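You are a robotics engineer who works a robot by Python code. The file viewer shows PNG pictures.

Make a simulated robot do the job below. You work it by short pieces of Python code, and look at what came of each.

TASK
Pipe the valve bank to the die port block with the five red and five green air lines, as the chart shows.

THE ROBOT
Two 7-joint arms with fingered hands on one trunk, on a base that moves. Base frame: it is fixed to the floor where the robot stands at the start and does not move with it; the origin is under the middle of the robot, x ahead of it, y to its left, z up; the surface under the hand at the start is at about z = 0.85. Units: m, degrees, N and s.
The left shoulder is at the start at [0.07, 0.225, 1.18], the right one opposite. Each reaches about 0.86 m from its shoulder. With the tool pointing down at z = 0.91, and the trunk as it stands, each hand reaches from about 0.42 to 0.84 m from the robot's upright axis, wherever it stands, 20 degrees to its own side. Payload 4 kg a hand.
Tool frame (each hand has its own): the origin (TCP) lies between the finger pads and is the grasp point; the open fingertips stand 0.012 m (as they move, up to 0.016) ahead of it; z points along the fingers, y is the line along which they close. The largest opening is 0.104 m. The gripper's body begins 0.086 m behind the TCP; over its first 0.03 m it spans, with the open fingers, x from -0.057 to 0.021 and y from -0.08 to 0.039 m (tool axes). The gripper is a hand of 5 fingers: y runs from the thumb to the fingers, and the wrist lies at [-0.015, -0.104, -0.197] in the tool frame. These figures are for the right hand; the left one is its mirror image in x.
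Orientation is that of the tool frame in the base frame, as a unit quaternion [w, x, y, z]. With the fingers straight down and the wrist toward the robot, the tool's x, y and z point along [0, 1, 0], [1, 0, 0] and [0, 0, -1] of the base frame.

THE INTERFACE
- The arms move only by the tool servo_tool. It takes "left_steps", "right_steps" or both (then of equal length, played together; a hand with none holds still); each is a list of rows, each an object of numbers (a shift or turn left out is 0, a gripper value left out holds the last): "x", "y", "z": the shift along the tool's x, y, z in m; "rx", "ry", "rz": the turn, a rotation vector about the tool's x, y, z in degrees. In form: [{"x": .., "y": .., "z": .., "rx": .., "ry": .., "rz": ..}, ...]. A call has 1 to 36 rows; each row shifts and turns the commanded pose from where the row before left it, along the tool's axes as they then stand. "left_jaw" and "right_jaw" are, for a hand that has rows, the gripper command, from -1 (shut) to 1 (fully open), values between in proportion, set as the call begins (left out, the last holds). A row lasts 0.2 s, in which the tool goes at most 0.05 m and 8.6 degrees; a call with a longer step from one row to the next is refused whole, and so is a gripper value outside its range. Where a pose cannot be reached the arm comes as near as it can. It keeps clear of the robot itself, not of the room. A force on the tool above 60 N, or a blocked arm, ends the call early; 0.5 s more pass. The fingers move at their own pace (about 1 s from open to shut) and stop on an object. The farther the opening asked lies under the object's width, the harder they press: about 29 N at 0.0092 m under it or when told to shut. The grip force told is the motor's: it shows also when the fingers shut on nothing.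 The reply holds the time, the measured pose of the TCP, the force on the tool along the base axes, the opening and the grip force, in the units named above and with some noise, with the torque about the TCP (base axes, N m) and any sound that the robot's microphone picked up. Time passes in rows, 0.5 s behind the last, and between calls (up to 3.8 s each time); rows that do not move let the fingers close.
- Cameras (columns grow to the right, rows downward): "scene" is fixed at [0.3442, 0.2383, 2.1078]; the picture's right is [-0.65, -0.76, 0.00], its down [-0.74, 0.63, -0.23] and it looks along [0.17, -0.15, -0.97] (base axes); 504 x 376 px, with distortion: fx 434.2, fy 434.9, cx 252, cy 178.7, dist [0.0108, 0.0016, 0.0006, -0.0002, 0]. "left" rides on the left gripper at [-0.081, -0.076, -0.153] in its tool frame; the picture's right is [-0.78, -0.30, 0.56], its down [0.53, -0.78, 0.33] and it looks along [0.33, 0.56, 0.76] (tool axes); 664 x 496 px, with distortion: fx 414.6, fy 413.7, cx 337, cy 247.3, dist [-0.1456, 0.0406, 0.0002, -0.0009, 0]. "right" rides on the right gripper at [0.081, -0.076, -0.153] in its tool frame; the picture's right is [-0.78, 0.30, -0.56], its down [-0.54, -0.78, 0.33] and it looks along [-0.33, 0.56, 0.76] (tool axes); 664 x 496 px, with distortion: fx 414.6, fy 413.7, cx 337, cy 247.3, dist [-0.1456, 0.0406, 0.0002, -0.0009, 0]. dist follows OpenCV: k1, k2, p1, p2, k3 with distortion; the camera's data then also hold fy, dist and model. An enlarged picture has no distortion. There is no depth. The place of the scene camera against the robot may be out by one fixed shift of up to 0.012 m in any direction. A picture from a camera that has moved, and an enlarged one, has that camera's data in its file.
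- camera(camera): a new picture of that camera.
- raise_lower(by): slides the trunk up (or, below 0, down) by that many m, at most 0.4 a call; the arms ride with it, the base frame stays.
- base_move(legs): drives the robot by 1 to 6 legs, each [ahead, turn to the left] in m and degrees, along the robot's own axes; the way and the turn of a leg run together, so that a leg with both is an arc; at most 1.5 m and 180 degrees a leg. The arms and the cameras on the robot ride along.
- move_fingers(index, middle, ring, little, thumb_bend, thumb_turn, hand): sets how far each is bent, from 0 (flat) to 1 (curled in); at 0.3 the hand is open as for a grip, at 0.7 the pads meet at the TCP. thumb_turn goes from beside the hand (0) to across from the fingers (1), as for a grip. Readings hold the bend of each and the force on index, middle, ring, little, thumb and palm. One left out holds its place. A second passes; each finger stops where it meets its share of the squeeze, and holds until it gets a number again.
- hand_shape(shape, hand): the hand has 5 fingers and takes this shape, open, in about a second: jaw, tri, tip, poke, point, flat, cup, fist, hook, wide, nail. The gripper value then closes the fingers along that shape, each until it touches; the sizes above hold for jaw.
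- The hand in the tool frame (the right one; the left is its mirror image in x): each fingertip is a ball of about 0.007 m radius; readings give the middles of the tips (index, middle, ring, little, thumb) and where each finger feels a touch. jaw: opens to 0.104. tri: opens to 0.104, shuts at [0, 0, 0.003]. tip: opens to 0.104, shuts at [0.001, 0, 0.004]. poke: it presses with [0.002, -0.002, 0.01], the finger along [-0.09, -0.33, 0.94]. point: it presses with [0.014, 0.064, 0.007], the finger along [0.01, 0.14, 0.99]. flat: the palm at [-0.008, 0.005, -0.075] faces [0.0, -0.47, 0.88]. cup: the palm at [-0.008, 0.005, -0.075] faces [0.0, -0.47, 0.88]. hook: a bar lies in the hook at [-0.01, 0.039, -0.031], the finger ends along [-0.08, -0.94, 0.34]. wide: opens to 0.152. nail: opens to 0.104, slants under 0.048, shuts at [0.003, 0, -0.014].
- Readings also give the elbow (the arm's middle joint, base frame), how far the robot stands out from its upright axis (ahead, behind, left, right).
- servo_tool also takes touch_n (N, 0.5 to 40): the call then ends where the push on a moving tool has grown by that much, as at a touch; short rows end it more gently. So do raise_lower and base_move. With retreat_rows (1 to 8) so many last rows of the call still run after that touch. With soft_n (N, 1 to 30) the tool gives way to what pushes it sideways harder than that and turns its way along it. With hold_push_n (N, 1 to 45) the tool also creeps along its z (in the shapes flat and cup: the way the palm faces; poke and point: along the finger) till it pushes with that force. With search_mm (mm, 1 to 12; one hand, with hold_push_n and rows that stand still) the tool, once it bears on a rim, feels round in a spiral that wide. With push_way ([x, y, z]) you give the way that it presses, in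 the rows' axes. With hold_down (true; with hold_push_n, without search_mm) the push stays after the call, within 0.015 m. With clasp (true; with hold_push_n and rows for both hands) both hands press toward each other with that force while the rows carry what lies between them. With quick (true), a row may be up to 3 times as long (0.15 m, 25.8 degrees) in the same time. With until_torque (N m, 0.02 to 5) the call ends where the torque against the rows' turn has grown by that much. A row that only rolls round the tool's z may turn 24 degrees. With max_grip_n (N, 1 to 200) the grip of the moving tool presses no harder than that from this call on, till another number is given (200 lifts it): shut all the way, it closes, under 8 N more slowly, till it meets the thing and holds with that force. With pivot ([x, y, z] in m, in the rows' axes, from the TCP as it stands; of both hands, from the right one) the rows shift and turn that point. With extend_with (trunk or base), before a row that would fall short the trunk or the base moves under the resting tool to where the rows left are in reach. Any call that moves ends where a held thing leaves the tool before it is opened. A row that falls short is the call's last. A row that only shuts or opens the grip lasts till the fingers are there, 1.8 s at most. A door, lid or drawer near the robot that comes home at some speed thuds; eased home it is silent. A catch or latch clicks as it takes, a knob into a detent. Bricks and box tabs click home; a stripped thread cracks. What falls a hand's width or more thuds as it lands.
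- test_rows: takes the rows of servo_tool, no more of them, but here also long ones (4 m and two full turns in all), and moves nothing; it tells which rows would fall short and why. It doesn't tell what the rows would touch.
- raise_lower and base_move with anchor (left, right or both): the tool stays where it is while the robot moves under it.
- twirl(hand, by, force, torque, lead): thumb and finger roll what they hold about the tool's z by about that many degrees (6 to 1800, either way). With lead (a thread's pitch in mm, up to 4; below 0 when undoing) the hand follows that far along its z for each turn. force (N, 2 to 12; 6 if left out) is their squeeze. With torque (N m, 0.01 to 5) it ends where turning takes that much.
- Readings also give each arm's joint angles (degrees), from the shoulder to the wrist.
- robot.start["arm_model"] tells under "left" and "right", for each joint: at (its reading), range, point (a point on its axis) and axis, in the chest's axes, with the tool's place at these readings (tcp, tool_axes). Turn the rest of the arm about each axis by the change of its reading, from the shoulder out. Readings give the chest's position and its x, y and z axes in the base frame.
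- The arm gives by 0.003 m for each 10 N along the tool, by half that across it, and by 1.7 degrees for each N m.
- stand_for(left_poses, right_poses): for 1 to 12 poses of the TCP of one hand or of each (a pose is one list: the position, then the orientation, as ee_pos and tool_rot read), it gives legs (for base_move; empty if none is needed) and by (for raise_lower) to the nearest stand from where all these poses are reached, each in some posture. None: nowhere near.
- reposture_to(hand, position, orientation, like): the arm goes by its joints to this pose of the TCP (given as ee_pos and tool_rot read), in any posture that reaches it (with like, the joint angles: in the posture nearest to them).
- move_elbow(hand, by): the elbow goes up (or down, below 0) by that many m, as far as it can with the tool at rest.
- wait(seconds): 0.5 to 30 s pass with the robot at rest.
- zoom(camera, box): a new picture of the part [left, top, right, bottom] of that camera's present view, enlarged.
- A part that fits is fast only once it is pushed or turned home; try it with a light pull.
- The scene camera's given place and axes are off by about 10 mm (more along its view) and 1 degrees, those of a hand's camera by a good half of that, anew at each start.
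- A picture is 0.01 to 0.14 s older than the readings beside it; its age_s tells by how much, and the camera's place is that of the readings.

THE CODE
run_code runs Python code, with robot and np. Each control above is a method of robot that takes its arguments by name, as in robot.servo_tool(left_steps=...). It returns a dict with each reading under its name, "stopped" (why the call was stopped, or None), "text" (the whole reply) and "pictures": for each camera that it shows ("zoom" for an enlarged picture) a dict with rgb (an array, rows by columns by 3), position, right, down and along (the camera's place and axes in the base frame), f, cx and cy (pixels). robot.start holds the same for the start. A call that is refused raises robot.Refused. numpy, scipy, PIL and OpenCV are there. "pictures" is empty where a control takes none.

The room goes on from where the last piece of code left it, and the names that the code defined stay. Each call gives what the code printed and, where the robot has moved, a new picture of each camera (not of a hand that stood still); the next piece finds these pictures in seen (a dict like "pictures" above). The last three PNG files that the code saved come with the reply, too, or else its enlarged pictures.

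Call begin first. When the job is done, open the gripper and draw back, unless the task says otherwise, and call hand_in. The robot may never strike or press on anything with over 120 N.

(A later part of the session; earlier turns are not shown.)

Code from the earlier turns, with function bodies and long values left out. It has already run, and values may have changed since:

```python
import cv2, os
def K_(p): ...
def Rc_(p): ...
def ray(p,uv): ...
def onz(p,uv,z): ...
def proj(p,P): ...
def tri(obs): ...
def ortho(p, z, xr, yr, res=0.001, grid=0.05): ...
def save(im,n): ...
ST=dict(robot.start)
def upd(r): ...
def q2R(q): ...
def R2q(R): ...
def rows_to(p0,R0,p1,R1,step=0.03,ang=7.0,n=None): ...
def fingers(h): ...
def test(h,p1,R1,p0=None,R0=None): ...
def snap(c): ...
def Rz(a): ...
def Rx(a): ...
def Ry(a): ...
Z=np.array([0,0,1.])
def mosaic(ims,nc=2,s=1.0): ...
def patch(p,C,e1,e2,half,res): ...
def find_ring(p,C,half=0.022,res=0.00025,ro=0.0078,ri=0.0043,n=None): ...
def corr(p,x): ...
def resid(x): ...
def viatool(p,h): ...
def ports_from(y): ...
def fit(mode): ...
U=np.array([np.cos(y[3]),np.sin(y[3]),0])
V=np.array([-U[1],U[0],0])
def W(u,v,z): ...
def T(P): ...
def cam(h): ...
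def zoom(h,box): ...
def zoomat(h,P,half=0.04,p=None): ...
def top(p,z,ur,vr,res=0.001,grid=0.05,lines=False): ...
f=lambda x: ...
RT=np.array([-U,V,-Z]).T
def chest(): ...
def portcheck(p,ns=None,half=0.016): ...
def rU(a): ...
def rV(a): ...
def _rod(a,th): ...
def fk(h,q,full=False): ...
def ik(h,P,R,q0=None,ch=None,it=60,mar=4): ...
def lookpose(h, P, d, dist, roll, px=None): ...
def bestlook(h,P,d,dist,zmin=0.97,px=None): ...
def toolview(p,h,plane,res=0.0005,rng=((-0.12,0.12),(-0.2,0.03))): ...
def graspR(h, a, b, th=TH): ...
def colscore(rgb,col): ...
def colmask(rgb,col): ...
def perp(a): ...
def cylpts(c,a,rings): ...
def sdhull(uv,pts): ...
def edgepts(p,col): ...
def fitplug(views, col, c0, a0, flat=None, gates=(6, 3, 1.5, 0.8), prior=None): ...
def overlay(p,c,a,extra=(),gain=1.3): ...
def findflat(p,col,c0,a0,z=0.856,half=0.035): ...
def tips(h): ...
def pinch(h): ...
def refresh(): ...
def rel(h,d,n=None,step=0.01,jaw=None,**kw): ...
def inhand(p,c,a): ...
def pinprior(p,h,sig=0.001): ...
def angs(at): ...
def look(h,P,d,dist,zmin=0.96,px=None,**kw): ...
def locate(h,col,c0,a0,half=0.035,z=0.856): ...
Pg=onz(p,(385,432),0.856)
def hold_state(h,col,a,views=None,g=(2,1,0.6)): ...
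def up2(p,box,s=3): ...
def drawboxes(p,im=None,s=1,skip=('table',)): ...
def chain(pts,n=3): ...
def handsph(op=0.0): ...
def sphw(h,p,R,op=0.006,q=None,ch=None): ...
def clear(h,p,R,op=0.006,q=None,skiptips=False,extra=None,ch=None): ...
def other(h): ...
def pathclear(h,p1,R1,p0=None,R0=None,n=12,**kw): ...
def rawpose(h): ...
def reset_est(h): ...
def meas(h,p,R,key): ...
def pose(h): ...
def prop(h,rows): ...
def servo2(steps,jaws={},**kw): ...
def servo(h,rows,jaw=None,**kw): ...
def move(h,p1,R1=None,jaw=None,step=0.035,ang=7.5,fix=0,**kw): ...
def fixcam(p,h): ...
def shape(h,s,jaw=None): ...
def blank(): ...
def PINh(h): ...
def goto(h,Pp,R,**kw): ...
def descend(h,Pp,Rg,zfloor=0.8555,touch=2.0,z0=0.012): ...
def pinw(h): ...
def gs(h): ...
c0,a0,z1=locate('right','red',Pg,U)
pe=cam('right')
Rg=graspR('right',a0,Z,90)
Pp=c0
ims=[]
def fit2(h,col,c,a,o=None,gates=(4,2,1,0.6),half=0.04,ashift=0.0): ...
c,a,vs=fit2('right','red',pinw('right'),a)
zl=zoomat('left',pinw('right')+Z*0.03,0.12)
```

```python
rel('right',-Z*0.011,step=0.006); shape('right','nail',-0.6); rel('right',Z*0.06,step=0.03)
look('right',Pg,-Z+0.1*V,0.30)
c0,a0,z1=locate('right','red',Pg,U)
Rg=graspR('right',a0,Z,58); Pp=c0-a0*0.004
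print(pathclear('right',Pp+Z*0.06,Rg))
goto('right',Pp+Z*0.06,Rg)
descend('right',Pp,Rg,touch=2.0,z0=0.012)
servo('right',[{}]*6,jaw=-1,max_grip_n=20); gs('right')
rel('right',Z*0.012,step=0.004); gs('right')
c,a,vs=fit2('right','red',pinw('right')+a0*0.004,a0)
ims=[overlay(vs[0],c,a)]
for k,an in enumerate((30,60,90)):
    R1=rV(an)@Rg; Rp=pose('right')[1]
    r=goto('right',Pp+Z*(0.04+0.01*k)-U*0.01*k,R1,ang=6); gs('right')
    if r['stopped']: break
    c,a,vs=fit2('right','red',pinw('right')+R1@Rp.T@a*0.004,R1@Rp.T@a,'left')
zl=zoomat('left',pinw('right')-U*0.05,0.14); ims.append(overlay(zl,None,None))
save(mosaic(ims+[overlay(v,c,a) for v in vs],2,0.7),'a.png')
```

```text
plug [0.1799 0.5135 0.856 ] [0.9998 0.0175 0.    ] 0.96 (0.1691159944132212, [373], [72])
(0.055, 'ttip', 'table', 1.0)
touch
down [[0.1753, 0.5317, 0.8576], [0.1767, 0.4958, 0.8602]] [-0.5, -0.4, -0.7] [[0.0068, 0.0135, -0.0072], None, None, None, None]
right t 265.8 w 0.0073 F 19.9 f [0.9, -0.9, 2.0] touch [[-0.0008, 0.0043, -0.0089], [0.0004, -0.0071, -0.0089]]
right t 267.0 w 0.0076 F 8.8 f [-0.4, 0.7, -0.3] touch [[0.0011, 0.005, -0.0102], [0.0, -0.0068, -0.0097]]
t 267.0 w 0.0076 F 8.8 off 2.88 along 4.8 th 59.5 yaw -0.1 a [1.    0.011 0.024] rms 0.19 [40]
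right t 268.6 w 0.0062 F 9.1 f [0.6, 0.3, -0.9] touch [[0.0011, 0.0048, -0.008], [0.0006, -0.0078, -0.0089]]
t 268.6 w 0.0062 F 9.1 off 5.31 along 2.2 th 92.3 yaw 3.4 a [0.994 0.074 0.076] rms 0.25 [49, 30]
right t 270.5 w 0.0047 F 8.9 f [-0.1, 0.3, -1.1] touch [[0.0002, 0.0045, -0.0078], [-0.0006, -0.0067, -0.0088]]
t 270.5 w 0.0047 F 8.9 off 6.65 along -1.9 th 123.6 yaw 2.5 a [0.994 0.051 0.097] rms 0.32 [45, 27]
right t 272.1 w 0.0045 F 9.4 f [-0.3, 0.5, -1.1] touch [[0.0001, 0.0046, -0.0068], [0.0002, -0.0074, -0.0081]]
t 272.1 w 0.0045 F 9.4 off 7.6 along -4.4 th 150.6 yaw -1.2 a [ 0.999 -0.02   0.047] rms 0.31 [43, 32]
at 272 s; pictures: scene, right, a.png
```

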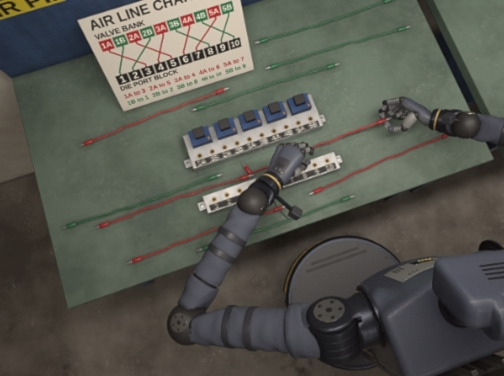

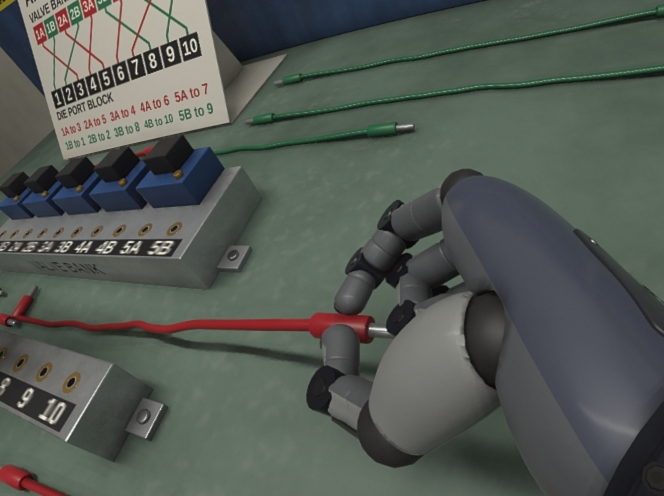

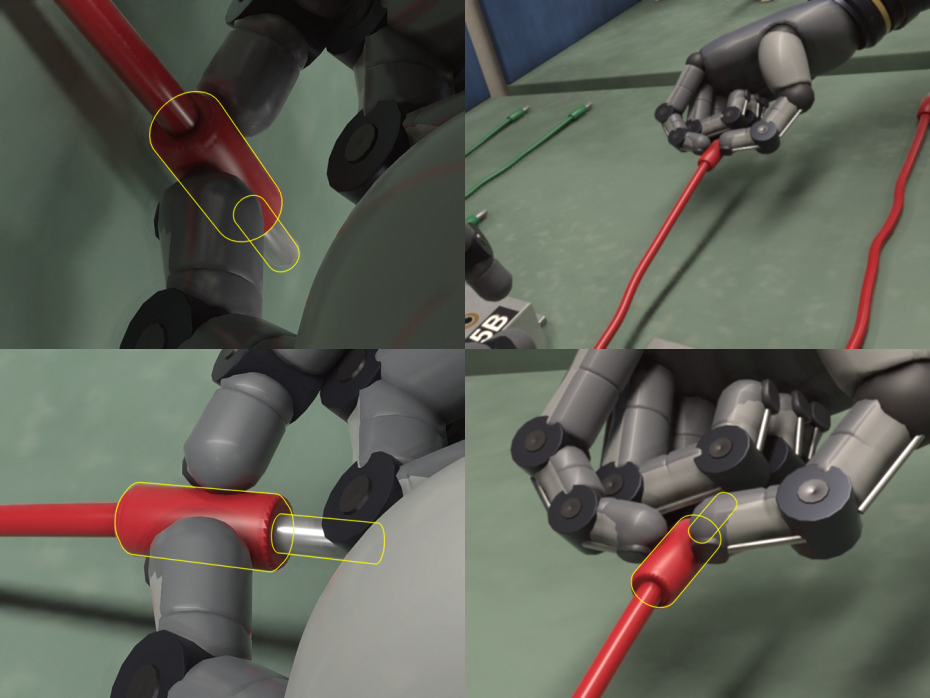

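```python
goto('right',Pp+Z*0.05+U*0.01,rV(45)@Rg,ang=7); goto('right',Pp+Z*0.02+U*0.04,rV(10)@Rg,ang=7); goto('right',Pp+Z*0.005+U*0.05,rV(10)@Rg,step=0.006)
servo('right',[{}]*4,jaw=-0.6); rel('right',Z*0.06,step=0.03)
Pg=Pp+U*0.05
look('right',Pg,-Z+0.1*V,0.30)
c0,a0,z1=locate('right','red',Pg,U)
Rg=graspR('right',a0,Z,90); Pp=c0-a0*0.002
goto('right',Pp+Z*0.06,Rg)
descend('right',Pp,Rg,touch=2.0,z0=0.012)
servo('right',[{}]*6,jaw=-1,max_grip_n=15); gs('right')
rel('right',Z*0.012,step=0.006); gs('right')
c,a,vs=fit2('right','red',pinw('right')+a0*0.002,a0); ims=[overlay(vs[0],c,a)]
R1=graspR('right',a0,Z,40); print(clear('right',Pp+Z*0.003-R1@PINh('right'),R1,skiptips=True))
goto('right',Pp+Z*0.012,R1,ang=7); gs('right')
c,a,vs=fit2('right','red',pinw('right'),a0*0.8+Z*0.6); ims.append(overlay(vs[0],c,a))
for k in range(4):
    rel('right',-Z*0.002,n=2); gs('right'); print(T(pinw('right')))
    c,a,vs=fit2('right','red',c-Z*0.002,a)
    if ST['right_ft_force'][2]>7: break
ims.append(overlay(vs[0],c,a))
save(mosaic(ims,3,0.6),'a.png')
```

```text
STOPPED stopped in row 6 (right hand): the held thing left the tool; the commanded pose is now the measured one
est jump right [-0.0019  0.0014  0.008 ] 0.6
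est jump right [ 0.0003 -0.0007 -0.0062] 0.8
plug [0.2067 0.5155 0.856 ] [0.9995 0.0326 0.    ] 0.95 (0.15127635495694602, [391], [74])
touch
down [[0.2037, 0.5347, 0.8572], [0.2058, 0.4991, 0.8586]] [-0.6, -0.1, 1.8] [[0.0065, 0.0138, -0.0071], None, None, None, None]
right t 291.1 w 0.0064 F 15.2 f [-0.1, 0.1, 0.4] touch [[0.0041, 0.0053, -0.013], [0.0031, -0.0064, -0.0152]]
right t 292.1 w 0.0058 F 15.1 f [-0.1, -0.1, -0.5] touch [[0.0037, 0.0051, -0.0128], [0.0026, -0.0061, -0.0142]]
t 292.1 w 0.0058 F 15.1 off 3.54 along 4.6 th 92.8 yaw 2.4 a [0.996 0.076 0.046] rms 0.2 [47]
(0.0036, 'index', 'table')
right t 294.3 w 0.0061 F 15.1 f [0.4, 0.1, -1.0] touch [[0.0039, 0.0046, -0.012], [0.0027, -0.0061, -0.0141]]
t 294.3 w 0.0061 F 15.1 off 6.06 along 6.3 th 84.9 yaw -3.8 a [ 0.708 -0.039  0.705] rms 0.23 [45]
right t 295.4 w 0.0061 F 15.1 f [0.0, -0.2, -0.1] touch [[0.0033, 0.0048, -0.0119], [0.0033, -0.006, -0.0147]]
[0.2045 0.5157 0.8674]
t 295.4 w 0.0061 F 15.1 off 4.33 along 7.0 th 75.0 yaw -1.0 a [0.82  0.012 0.573] rms 0.21 [42]
right t 296.7 w 0.0061 F 15.1 f [-0.9, 0.6, -0.2] touch [[0.0021, 0.0039, -0.0124], [0.0028, -0.0072, -0.0135]]
[0.205  0.5151 0.8649]
t 296.7 w 0.0061 F 15.1 off 3.36 along 6.3 th 70.1 yaw -2.3 a [ 0.865 -0.009  0.502] rms 0.21 [41]
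right t 297.6 w 0.0061 F 15.5 f [-0.2, -0.4, 0.7] touch [[0.0024, 0.0037, -0.0108], [0.0031, -0.0068, -0.0142]]
[0.2049 0.5155 0.863 ]
t 297.6 w 0.0061 F 15.5 off 2.8 along 5.4 th 69.9 yaw -3.1 a [ 0.867 -0.023  0.497] rms 0.17 [41]
right t 298.5 w 0.0061 F 15.1 f [-1.0, -2.0, 4.5] touch [[0.0013, 0.0032, -0.0122], [0.0029, -0.0069, -0.0134]]
[0.2047 0.5156 0.861 ]
t 298.5 w 0.0061 F 15.1 off 2.45 along 5.6 th 67.3 yaw -3.0 a [ 0.889 -0.021  0.458] rms 0.14 [39]
at 298 s; pictures: scene, right, a.png
```

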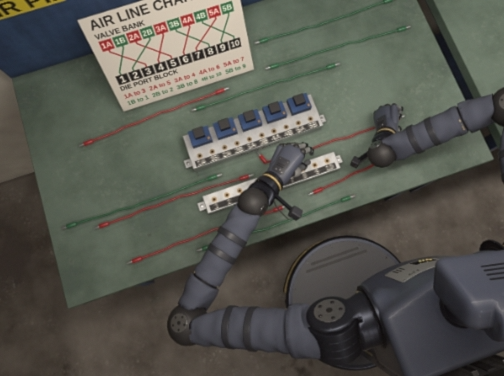

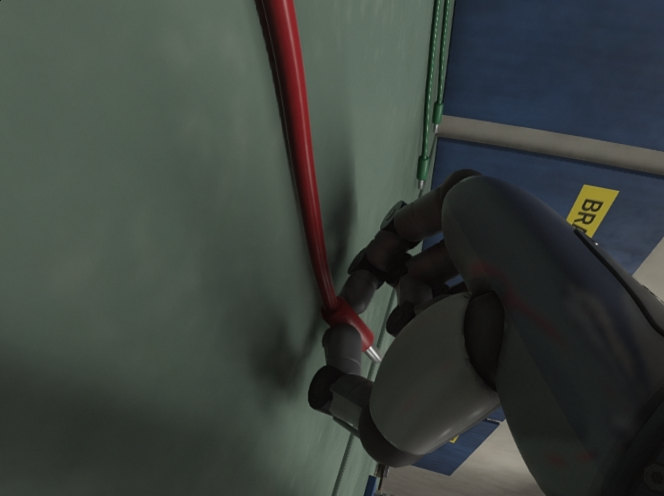

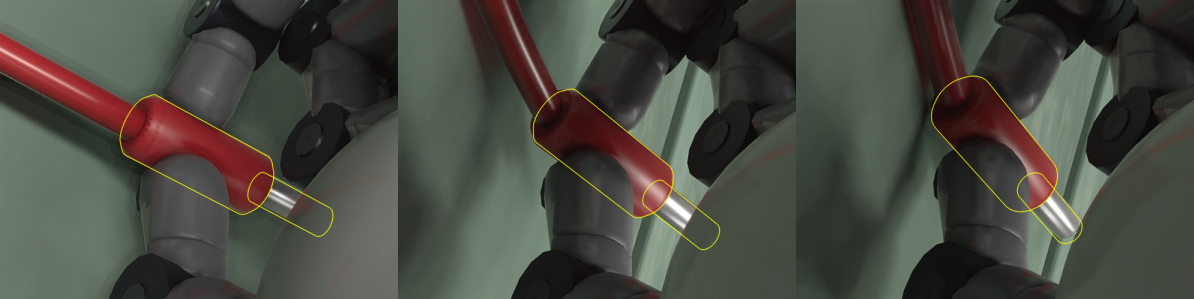

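```python
servo('right',[{}]*3,jaw=-1,max_grip_n=8); gs('right'); c,a,vs=fit2('right','red',c,a)
for k in range(3):
    rel('right',-Z*0.001,n=1); gs('right'); print(T(pinw('right')),ST['right_torque'])
    c,a,vs=fit2('right','red',c-Z*0.001,a)
    if ST['right_ft_force'][2]>7: break
ims=[overlay(vs[0],c,a)]
servo('right',[{}]*3,jaw=-1,max_grip_n=20); gs('right')
Rp=pose('right')[1]; at=Rp.T@a
rel('right',Z*0.03,step=0.01); gs('right'); c,a,vs=fit2('right','red',c+Z*0.03,a); ims.append(overlay(vs[0],c,a))
th=np.degrees(np.arctan2(-(Rp.T@a)[0],(Rp.T@a)[2]))
R1=graspR('right',-Z,U,th); r=goto('right',Pp+Z*0.06-U*0.02,R1,ang=8); gs('right')
c,a,vs=fit2('right','red',pinw('right')-Z*0.004,-Z,'left')
save(mosaic(ims+[overlay(v,c,a) for v in vs],2,0.7),'a.png')
```

```text
right t 299.9 w 0.0063 F 8.7 f [-1.0, -0.9, 2.8] touch [[0.0023, 0.004, -0.0102], [0.0027, -0.0068, -0.014]]
t 299.9 w 0.0063 F 8.7 off 2.49 along 5.8 th 60.1 yaw -1.2 a [0.939 0.011 0.343] rms 0.14 [40]
right t 300.2 w 0.0063 F 7.8 f [-0.2, -1.8, 3.3] touch [[0.0032, 0.0045, -0.0125], [0.0029, -0.0071, -0.014]]
[0.2049 0.5151 0.8604] [0.07, -0.05, 0.0]
t 300.2 w 0.0063 F 7.8 off 2.75 along 6.1 th 58.6 yaw -0.6 a [0.948 0.022 0.318] rms 0.14 [39]
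right t 300.6 w 0.0068 F 8.1 f [0.4, -3.3, 4.3] touch [[0.0027, 0.0048, -0.0117], [0.0035, -0.0073, -0.014]]
[0.2048 0.5153 0.8596] [0.11, -0.05, 0.0]
t 300.6 w 0.0068 F 8.1 off 2.58 along 6.1 th 57.8 yaw -0.7 a [0.953 0.02  0.304] rms 0.15 [39]
right t 301.1 w 0.007 F 7.9 f [0.7, -2.7, 6.3] touch [[0.0035, 0.0042, -0.0124], [0.0028, -0.0069, -0.0133]]
[0.2048 0.5154 0.859 ] [0.1, -0.03, -0.04]
t 301.1 w 0.007 F 7.9 off 2.22 along 6.9 th 54.1 yaw -1.0 a [0.97  0.015 0.242] rms 0.18 [41]
right t 301.9 w 0.0066 F 19.7 f [0.1, -3.1, 5.0] touch [[0.002, 0.0036, -0.0117], [0.0012, -0.0076, -0.0107]]
right t 303.2 w 0.0061 F 19.8 f [0.2, 0.1, -0.5] touch [[0.0044, 0.0038, -0.0119], [0.0016, -0.007, -0.0121]]
t 303.2 w 0.0061 F 19.8 off 2.87 along 8.4 th 59.3 yaw 0.3 a [0.943 0.037 0.331] rms 0.17 [39]
right t 306.5 w 0.0053 F 19.8 f [0.2, 0.8, 0.0] touch [[0.0034, 0.0035, -0.0121], [0.0033, -0.007, -0.0096]]
t 306.5 w 0.0053 F 19.8 off 4.65 along 5.8 th 75.8 yaw -5.3 a [ 0.287 -0.098 -0.953] rms 0.21 [40, 25]
at 307 s; pictures: scene, right, a.png
```

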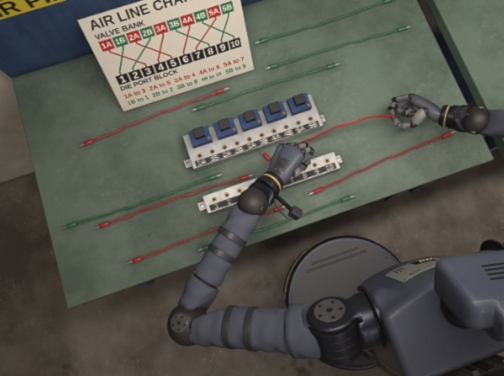

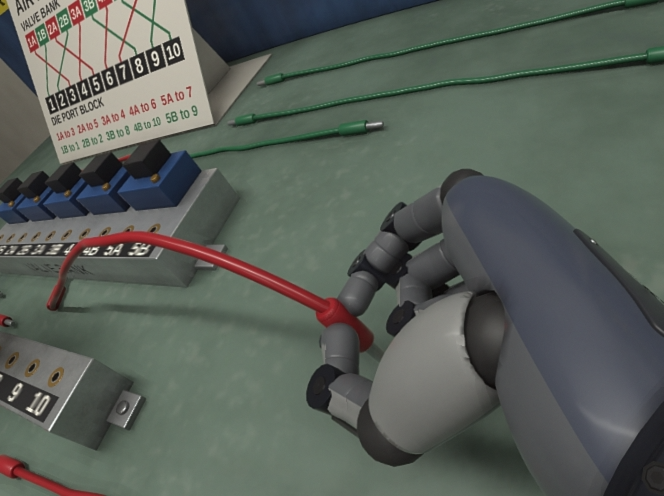

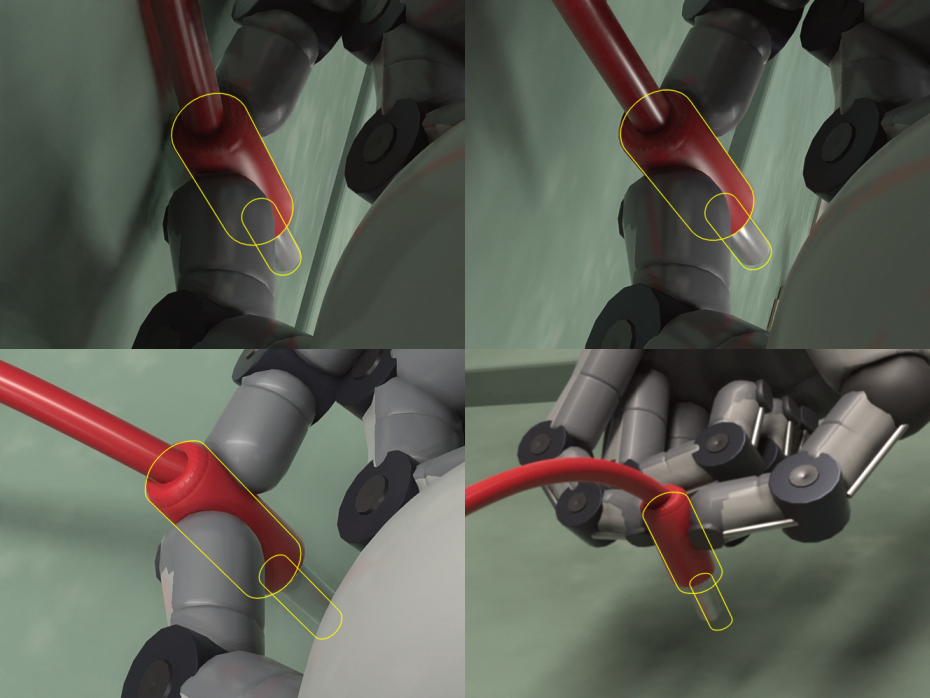

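```python
Rp=pose('right')[1]; th=80
R1=graspR('right',U,Z,th); goto('right',W(0.24,0.53,0.875),R1,ang=8); gs('right')
goto('right',W(0.449,0.53,0.866),R1,step=0.03); gs('right')
c,a,vs=fit2('right','red',pinw('right')+U*0.005,U); print(T(c))
goto('right',W(0.449,0.53,0.859),R1,step=0.004)
servo('right',[{}]*4,jaw=-0.6); rel('right',Z*0.05,step=0.02)
z1=zoomat('right',W(0.452,0.53,0.856),0.05)
c0,a0,info=fitplug([z1],'red',W(0.454,0.53,0.855),U); print(T(c0),T(a0),info)
shape('right','tip',-0.55)
Rg=graspR('right',U,Z,45); goto('right',W(0.45,0.53,0.89),Rg)
z2=zoomat('right',c0,0.05)
c0,a0,info=fitplug([z1,z2],'red',c0,a0); print(T(c0),T(a0),info)
save(mosaic([overlay(v,c0,a0) for v in (z1,z2)],2,0.7),'a.png')
```

```text
right t 310.2 w 0.0045 F 20.1 f [-0.1, 0.1, 0.4] touch [[0.0038, 0.0051, -0.0118], [0.0013, -0.0057, -0.01]]
right t 312.2 w 0.0045 F 20.1 f [-0.2, -0.2, 0.7] touch [[0.0032, 0.0054, -0.0114], [0.0015, -0.0059, -0.0095]]
t 312.2 w 0.0045 F 20.1 off 4.81 along 5.0 th 84.4 yaw 2.3 a [0.997 0.033 0.076] rms 0.18 [41]
[0.4527 0.5267 0.8621]
[0.4529 0.5298 0.8575] [ 0.9995  0.0289 -0.0106] (0.1056802325108551, [377], [59])
[0.452  0.5292 0.8591] [ 0.9975  0.0428 -0.0568] (0.2630741449355619, [376, 179], [59, 28])
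at 320 s; pictures: scene, right, a.png
```

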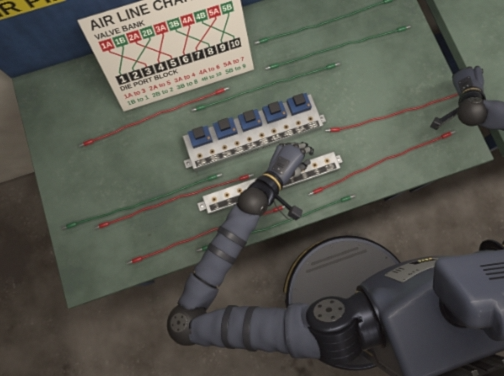

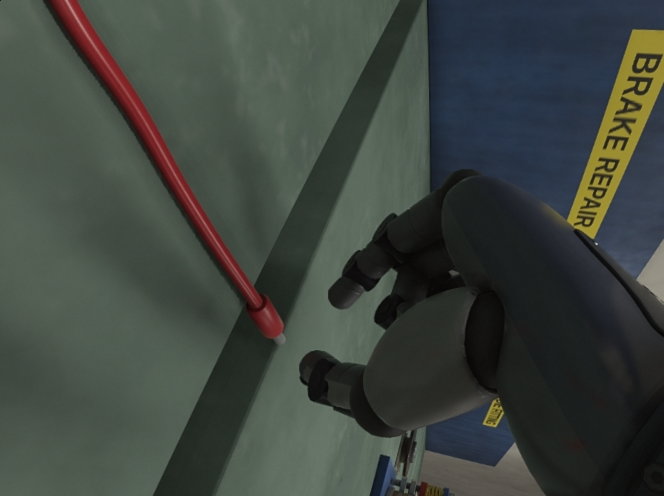

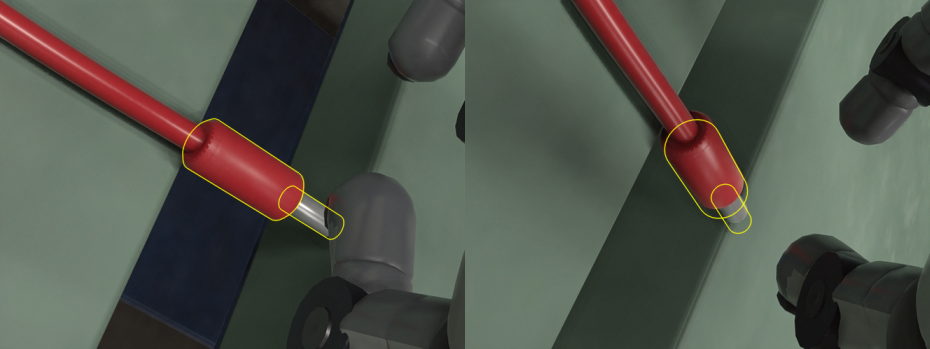

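```python
def colscore(rgb,col):
    f=cv2.GaussianBlur(rgb.astype(np.float32),(0,0),1.0)+1; s=f.sum(2)
    if col=='red': return ((f[...,0]-np.maximum(f[...,1],f[...,2]))/s)/0.14
    return ((f[...,1]-f[...,0])/s)/0.20
look('left',W(0.30,0.52,0.93),U*0.85+V*0.35-Z*0.4,0.48,zmin=0.98)
Pp=W(0.4515,0.5295,0.8555)
goto('right',Pp+Z*0.008,Rg,step=0.01,fix=1)
r=rel('right',-Z*0.008,n=6,touch_n=2.5); print(T(tips('right'))[[0,4]]); gs('right')
servo('right',[{}]*6,jaw=-1,max_grip_n=20); gs('right'); fingers('right')
rel('right',Z*0.012,step=0.006); gs('right')
c,a,vs=fit2('right','red',pinw('right')+U*0.001,U); ims=[overlay(vs[0],c,a)]
R1=graspR('right',-Z,U,45); r=goto('right',W(0.34,0.53,0.91),R1,ang=8); gs('right')
c,a,vs=fit2('right','red',pinw('right')-Z*0.001,-Z,'left'); ims+=[overlay(v,c,a) for v in vs]
for k in range(2):
    r=upd(robot.wait(seconds=5)); gs('right')
    c,a,vs=fit2('right','red',c,a,'left')
save(mosaic(ims+[overlay(vs[1],c,a)],2,0.7),'a.png')
```

```text
[[0.4517 0.5473 0.8543]
 [0.4514 0.5102 0.8567]]
right t 324.7 w 0.0249 F 0.1 f [-0.2, 0.1, -1.3] touch []
right t 327.3 w 0.0089 F 19.9 f [-0.1, 0.2, 0.8] touch [[0.0004, 0.0061, 0.0024], [0.0, -0.0064, 0.0024]]
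right tip w 0.0089 F 19.9 bend [0.68, 1.0, 1.0, 1.0, 0.66, 1.0] ff [18.0, 0.1, 0.0, 0.0, 18.2, 0.1]
   tips [[0.0007, 0.0102, 0.0036], [-0.0077, -0.0018, -0.0572], [-0.0245, -0.0042, -0.0653], [-0.0368, -0.0056, -0.0703], [0.0004, -0.0112, 0.0016]]
right t 328.4 w 0.0089 F 19.9 f [-1.0, -0.4, -0.1] touch [[0.0009, 0.0056, 0.0033], [0.0001, -0.0059, 0.0017]]
t 328.4 w 0.0089 F 19.9 off -0.39 along 2.9 th 42.5 yaw 1.5 a [ 0.999  0.026 -0.041] rms 0.19 [36]
right t 332.8 w 0.0089 F 20.2 f [-0.2, -0.5, -0.1] touch [[0.0003, 0.0055, 0.0027], [0.001, -0.0057, 0.0016]]
t 332.8 w 0.0089 F 20.2 off -0.56 along 1.1 th 52.1 yaw -5.4 a [ 0.119 -0.092 -0.989] rms 0.22 [27, 47]
right t 338.4 w 0.0089 F 19.9 f [0.1, -0.3, -0.9] touch [[0.0018, 0.0067, 0.0032], [0.0007, -0.0059, 0.0026]]
t 338.4 w 0.0089 F 19.9 off -0.56 along 1.3 th 61.7 yaw -1.0 a [ 0.283 -0.016 -0.959] rms 0.22 [30, 40]
right t 344.2 w 0.0087 F 19.6 f [0.7, 0.2, 0.6] touch [[0.001, 0.0059, 0.0031], [0.001, -0.0063, 0.0027]]
t 344.2 w 0.0087 F 19.6 off -0.62 along 1.1 th 73.6 yaw -2.4 a [ 0.475 -0.04  -0.879] rms 0.22 [32, 31]
at 344 s; pictures: scene, right, left, a.png
```

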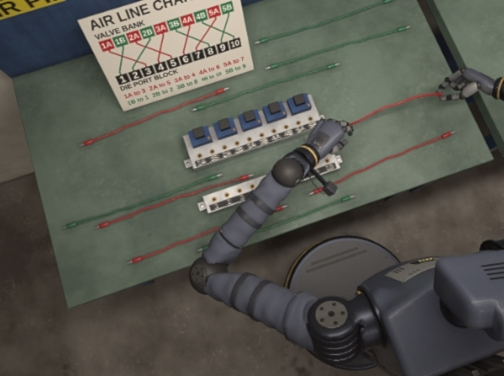

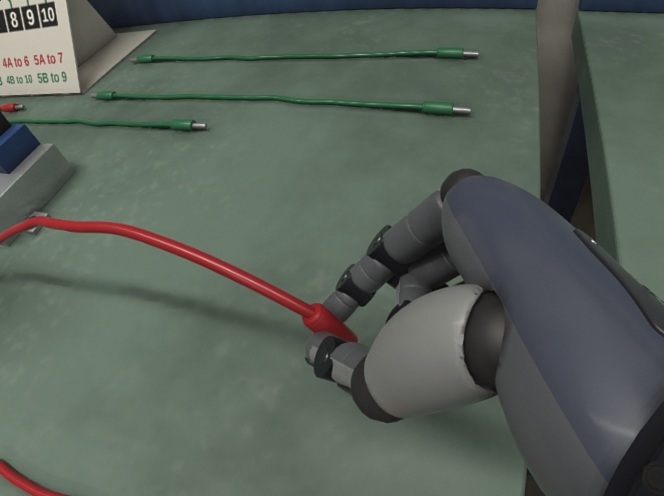

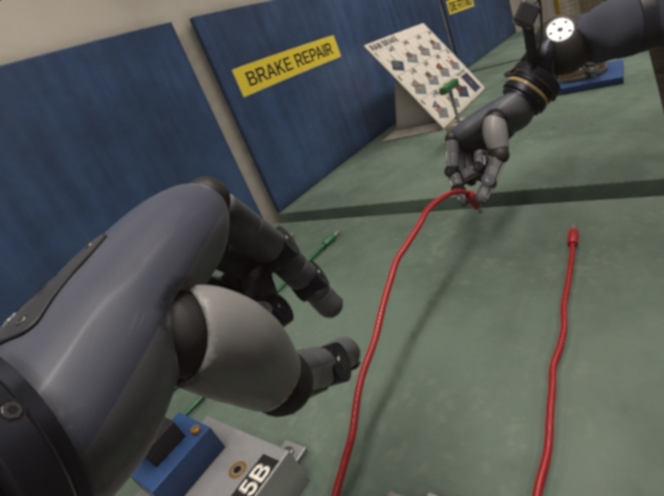

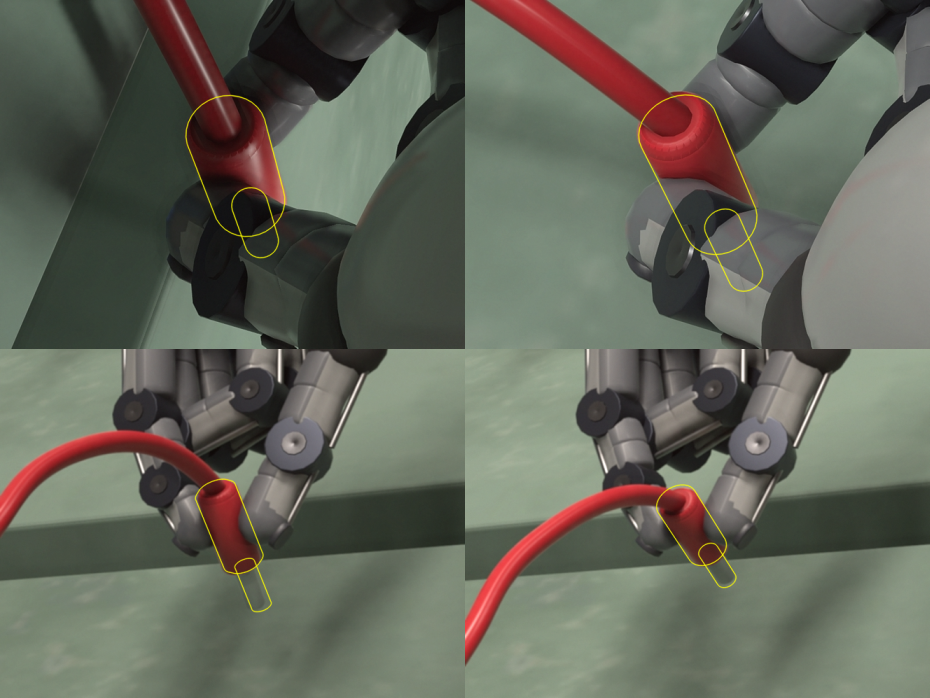

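```python
def theta(h,a):
    at=pose(h)[1].T@a; return np.degrees(np.arctan2(at[0]*(-1 if h=='right' else 1),at[2]))
Rp=pose('right')[1]; at=Rp.T@a
R1=graspR('right',-Z,-V,76); P1=W(0.31,0.53,0.93)
print(pathclear('right',P1-R1@PINh('right'),R1),test('right',P1,R1)['text'][:200])
```

```text
(0.0357, 'little', 'table', 1.0) right hand would fall short: row 9, 10, 11, 12 (row 9: the arm would meet the robot's body; short by 0.003 m and 7.0 degrees; another posture of the arm reaches the last pose; with extend_with the rob
at 348 s; pictures: scene
```

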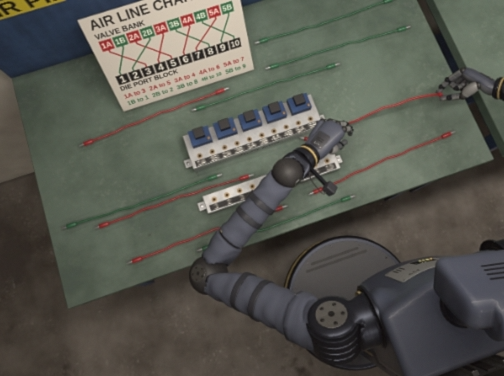

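```python
R1=graspR('right',U,Z,80); goto('right',W(0.36,0.53,0.875),R1,ang=8); goto('right',W(0.37,0.53,0.8605),R1,step=0.006)
servo('right',[{}]*4,jaw=-0.55); rel('right',Z*0.07,step=0.03)
z1=zoomat('right',W(0.37,0.53,0.856),0.06)
c0,a0,z1=locate('right','red',W(0.37,0.53,0.856),U)
Rg=graspR('right',a0,Z,45); Pp=c0-a0*0.002
goto('right',Pp+Z*0.05,Rg)
descend('right',Pp,Rg,touch=1.8,z0=0.009)
servo('right',[{}]*5,jaw=-1,max_grip_n=20); gs('right')
rel('right',Z*0.008,step=0.008); gs('right')
c,a,vs=fit2('right','red',pinw('right')+a0*0.002,a0); ims=[overlay(vs[0],c,a)]
for k in range(4):
    r=upd(robot.wait(seconds=4))
    c,a,vs=fit2('right','red',c,a)
    if ST['right_grip_width']<0.004: break
gs('right')
save(mosaic(ims+[overlay(vs[0],c,a)],2,0.6),'a.png')
```

```text
plug [0.3701 0.5293 0.856 ] [0.9999 0.0117 0.    ] 0.87 (0.12636924189493137, [312], [60])
touch
down [[0.3664, 0.542, 0.8582], [0.366, 0.5162, 0.86]] [-0.6, 0.0, 0.9] [[0.0019, 0.0082, 0.0064], None, None, None, [0.0027, -0.0056, 0.0025]]
right t 364.0 w 0.0132 F 9.9 f [0.6, 1.0, 1.9] touch [[0.0008, 0.0062, 0.0031], [0.0014, -0.0063, 0.0026]]
right t 364.8 w 0.0141 F 9.2 f [0.3, -1.2, -0.1] touch [[0.0017, 0.004, 0.0035], [0.0015, -0.006, 0.0031]]
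t 364.8 w 0.0141 F 9.2 off 2.36 along 1.8 th 33.9 yaw 15.0 a [ 0.944  0.27  -0.189] rms 0.23 [33]
t 369.1 w 0.0118 F 9.1 off 3.26 along 1.0 th 33.0 yaw 14.5 a [ 0.944  0.261 -0.204] rms 0.23 [34]
t 373.1 w 0.0108 F 9.3 off 3.29 along 0.9 th 33.1 yaw 15.0 a [ 0.942  0.271 -0.201] rms 0.21 [33]
t 377.1 w 0.0108 F 9.2 off 3.29 along 0.9 th 33.2 yaw 14.8 a [ 0.943  0.267 -0.199] rms 0.2 [33]
t 381.1 w 0.0108 F 9.2 off 3.32 along 0.9 th 33.1 yaw 14.9 a [ 0.942  0.269 -0.201] rms 0.21 [33]
right t 381.1 w 0.0108 F 9.2 f [0.1, 0.3, -0.2] touch [[0.0021, 0.0065, 0.0039], [0.0022, -0.0049, 0.0032]]
at 381 s; pictures: scene, right, a.png
```

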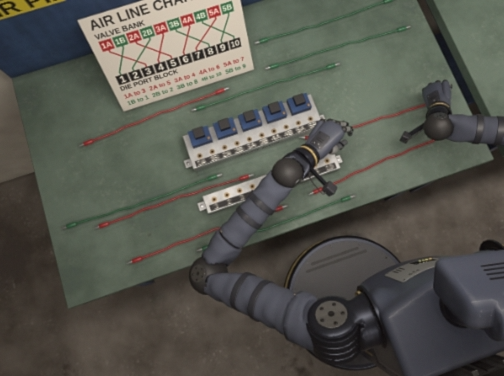

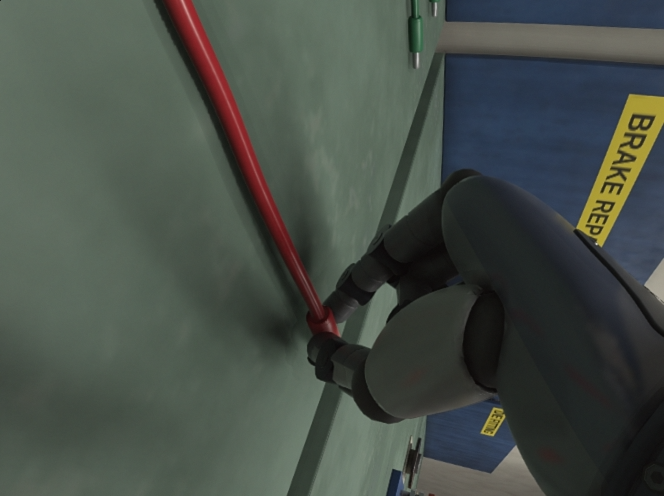

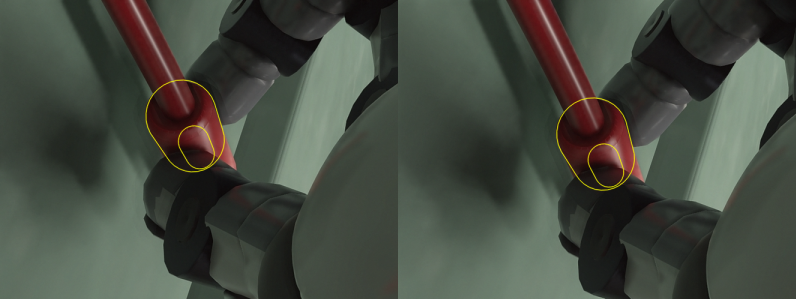

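```python
fingers('right')
rel('right',Z*0.02,step=0.02)
R1=graspR('right',-Z,U,45); r=goto('right',W(0.32,0.53,0.90),R1,ang=8.5); gs('right')
c,a,vs=fit2('right','red',pinw('right')-Z*0.002,-Z,'left'); ims=[overlay(v,c,a) for v in vs]
for k in range(3):
    r=upd(robot.wait(seconds=3)); gs('right')
    if ST['right_grip_width']<0.004: break
    c,a,vs=fit2('right','red',c,a,'left')
save(mosaic(ims+[overlay(v,c,a) for v in vs],2,0.6),'a.png')
R1=graspR('right',U,Z,75); goto('right',W(0.35,0.53,0.875),R1,ang=8.5); goto('right',W(0.36,0.53,0.8605),R1,step=0.008)
for k in range(3):
    servo('right',[{}]*2,jaw=-0.55); gs('right')
rel('right',Z*0.07,step=0.03); gs('right')
```

```text
right tip w 0.0108 F 9.2 bend [0.68, 1.0, 1.0, 1.0, 0.66, 1.0] ff [6.8, 0.0, 0.0, 0.1, 7.3, 0.1]
   tips [[0.0009, 0.01, 0.0035], [-0.0084, -0.0018, -0.0588], [-0.0262, -0.0038, -0.0657], [-0.0374, -0.0052, -0.0699], [0.0007, -0.0116, 0.0023]]
STOPPED stopped in row 5 (right hand): the held thing left the tool; the commanded pose is now the measured one
right t 383.2 w 0.0 F 4.7 f [-0.5, -0.3, -0.4] touch []
t 383.2 w 0.0 F 4.7 off 19.45 along -2.0 th -30.6 yaw -58.3 a [-0.063 -0.853 -0.517] rms 1.34 [13, 8]
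right t 386.2 w 0.0 F 19.7 f [-0.7, 0.4, -0.2] touch []
est jump right [-0.003   0.0022  0.0058] 0.5
right t 390.1 w 0.0239 F 0.1 f [0.4, -0.7, -0.4] touch []
right t 390.6 w 0.0239 F 0.0 f [-0.4, -1.2, -0.1] touch []
right t 391.1 w 0.0239 F 0.0 f [-0.1, 0.8, 1.0] touch []
est jump right [ 0.0022 -0.004  -0.0048] 0.3
right t 392.1 w 0.0239 F 0.0 f [-0.1, 0.1, 0.5] touch []
at 392 s; pictures: scene, right, a.png
```

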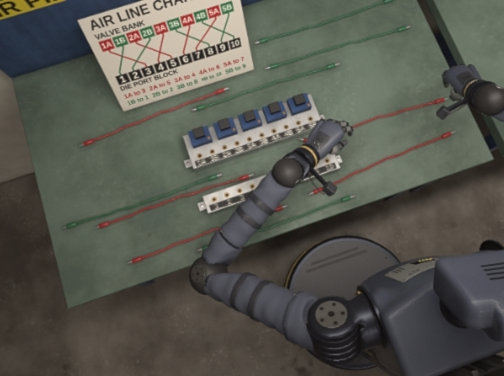

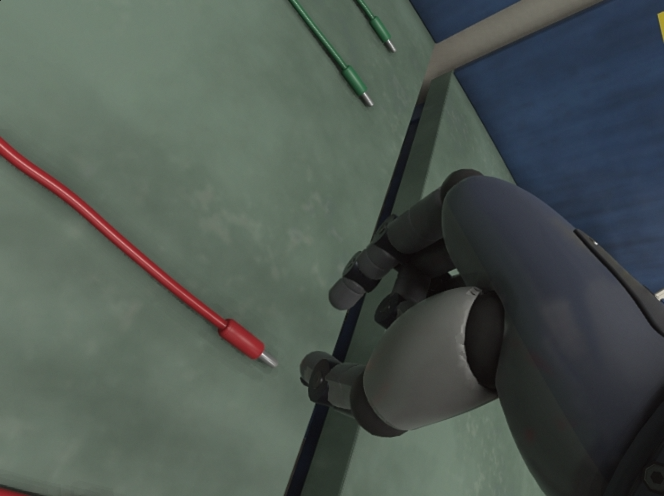

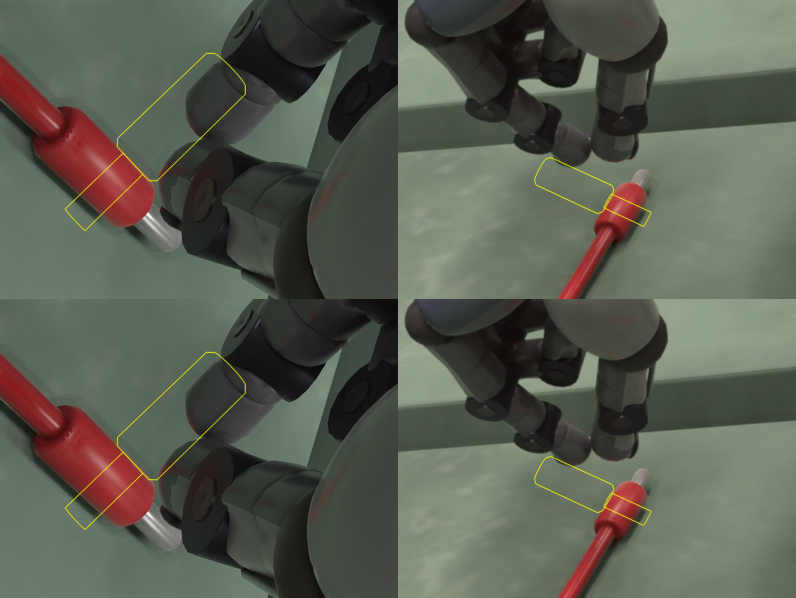

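```python
move('right',W(0.36,0.45,1.12),RT)
shape('left','nail',-0.6)
def tubepts(p,col,ur,vr,z=0.8535,res=0.0005):
    im=top(p,z,ur,vr,res,grid=0); m=colmask(im,col); ij=np.argwhere(m)
    return np.c_[ur[0]+ij[:,1]*res,vr[1]-ij[:,0]*res]
def tubeat(p,col,P,d,half=0.02,wid=0.02,z=0.8535):
    P=np.array(P); t=T(P); pts=tubepts(p,col,(t[0]-0.05,t[0]+0.05),(t[1]-0.05,t[1]+0.05),z); c=t[:2]; dd=T(d)[:2]
    for w in (wid,0.008,0.006):
        nn=np.array([-dd[1],dd[0]]); q=pts[(abs((pts-c)@dd)<half)&(abs((pts-c)@nn)<w)]
        k=np.polyfit((q-c)@dd,(q-c)@nn,1); q2=q[abs((q-c)@dd)<0.007]
        c=c+nn*np.mean((q2-c)@nn); dd=dd+nn*k[0]; dd/=np.linalg.norm(dd)
    print('tube',c.round(4),dd.round(3),'width',round(len(q)*0.0005**2/(2*half),4))
    return W(c[0],c[1],z),W(dd[0],dd[1],0)
move('left',W(0.02,0.52,1.05),RT)
ps=cam('scene'); save(top(ps,0.856,(-0.5,0.5),(0.3,0.7),0.0013,0.1),'a.png')
```

```text
at 399 s; pictures: scene, right, left, a.png
```

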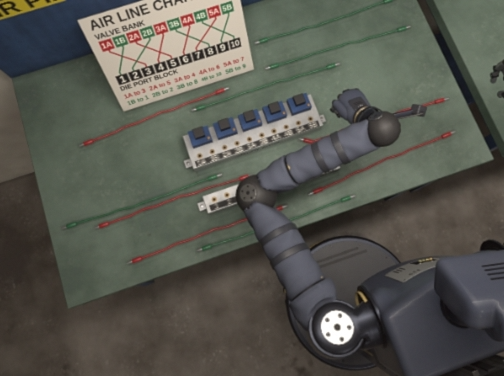

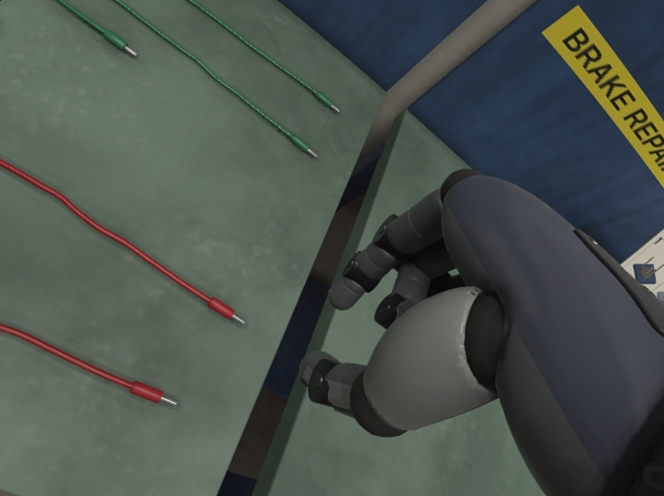

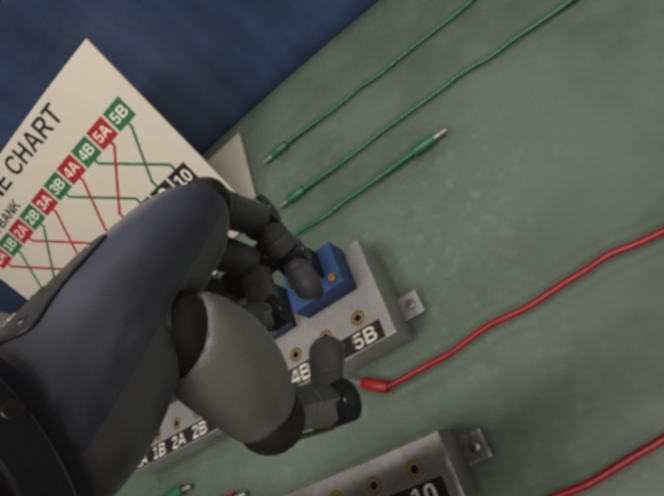

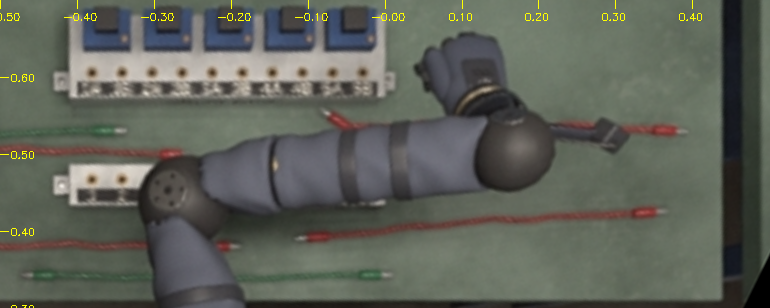

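```python
move('right',W(0.52,0.40,1.18),RT)
Pt=W(0.235,0.535,0.8535)
Rg=graspR('left',-U,Z,90); print(T(Rg.T))
print(test('left',Pt+Z*0.08,Rg)['text'][:300],pathclear('left',Pt+Z*0.08,Rg))
goto('left',Pt+Z*0.09,Rg)
pl=cam('left'); Pt,dt=tubeat(pl,'red',Pt,U)
Rg=graspR('left',-dt,Z,90)
descend('left',Pt,Rg,touch=2.0,z0=0.014)
r=servo('left',[{}]*6,jaw=-1,max_grip_n=12,hold_push_n=2); gs('left'); fingers('left')
z=zoomat('left',pinw('left'),0.035); ims=[overlay(z,None,None)]
r=rel('left',Z*0.03,step=0.008); gs('left')
z=zoomat('left',pinw('left'),0.035); ims+=[overlay(z,None,None)]
save(mosaic(ims,2,0.6),'a.png')
```

```text
[[-1. -0.  0.]
 [ 0.  1. -0.]
 [-0. -0. -1.]]
every row is in reach
left fingertips at the last pose, as now bent (base frame): [[0.424, -0.425, 0.948], [0.409, -0.407, 0.981], [0.412, -0.391, 0.989], [0.415, -0.38, 0.995], [0.392, -0.412, 0.949]] (0.072, 'ttip', 'table', 1.0)
tube [0.235  0.5377] [1.    0.022] width 0.0067
  >> left hand out of reach, approached as far as the arm can: row 1 (row 1: the arm would meet the robot's body; short by 0.007 m and 0.0 degrees)
  >> left hand out of reach, approached as far as the arm can: row 1 (row 1: the arm would meet the robot's body; short by 0.008 m and 0.0 degrees)
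  >> left hand out of reach, approached as far as the arm can: row 1 (row 1: the arm would meet the robot's body; short by 0.007 m and 0.0 degrees)
down [[0.2352, 0.5544, 0.9152], [0.2345, 0.5186, 0.9154]] [0.5, -0.5, -0.3] None
  >> left hand out of reach, approached as far as the arm can: row 5 (row 5: the arm would meet the robot's body; short by 0.0 m and 0.0 degrees)
left t 409.0 w 0.0 F 11.7 f [0.0, -1.0, -0.7] touch []
left nail w 0.0 F 11.7 bend [0.77, 0.97, 0.99, 1.0, 0.5, 1.0] ff [0.0, 0.0, 0.0, 0.1, 0.0, 0.0]
   tips [[-0.0046, 0.0025, -0.0145], [0.0098, -0.0045, -0.0533], [0.0253, -0.0069, -0.0615], [0.0364, -0.008, -0.0669], [-0.0023, -0.0073, -0.0144]]
left t 410.3 w 0.0 F 11.8 f [-0.5, 0.2, -0.4] touch []
at 410 s; pictures: scene, right, left, a.png
```

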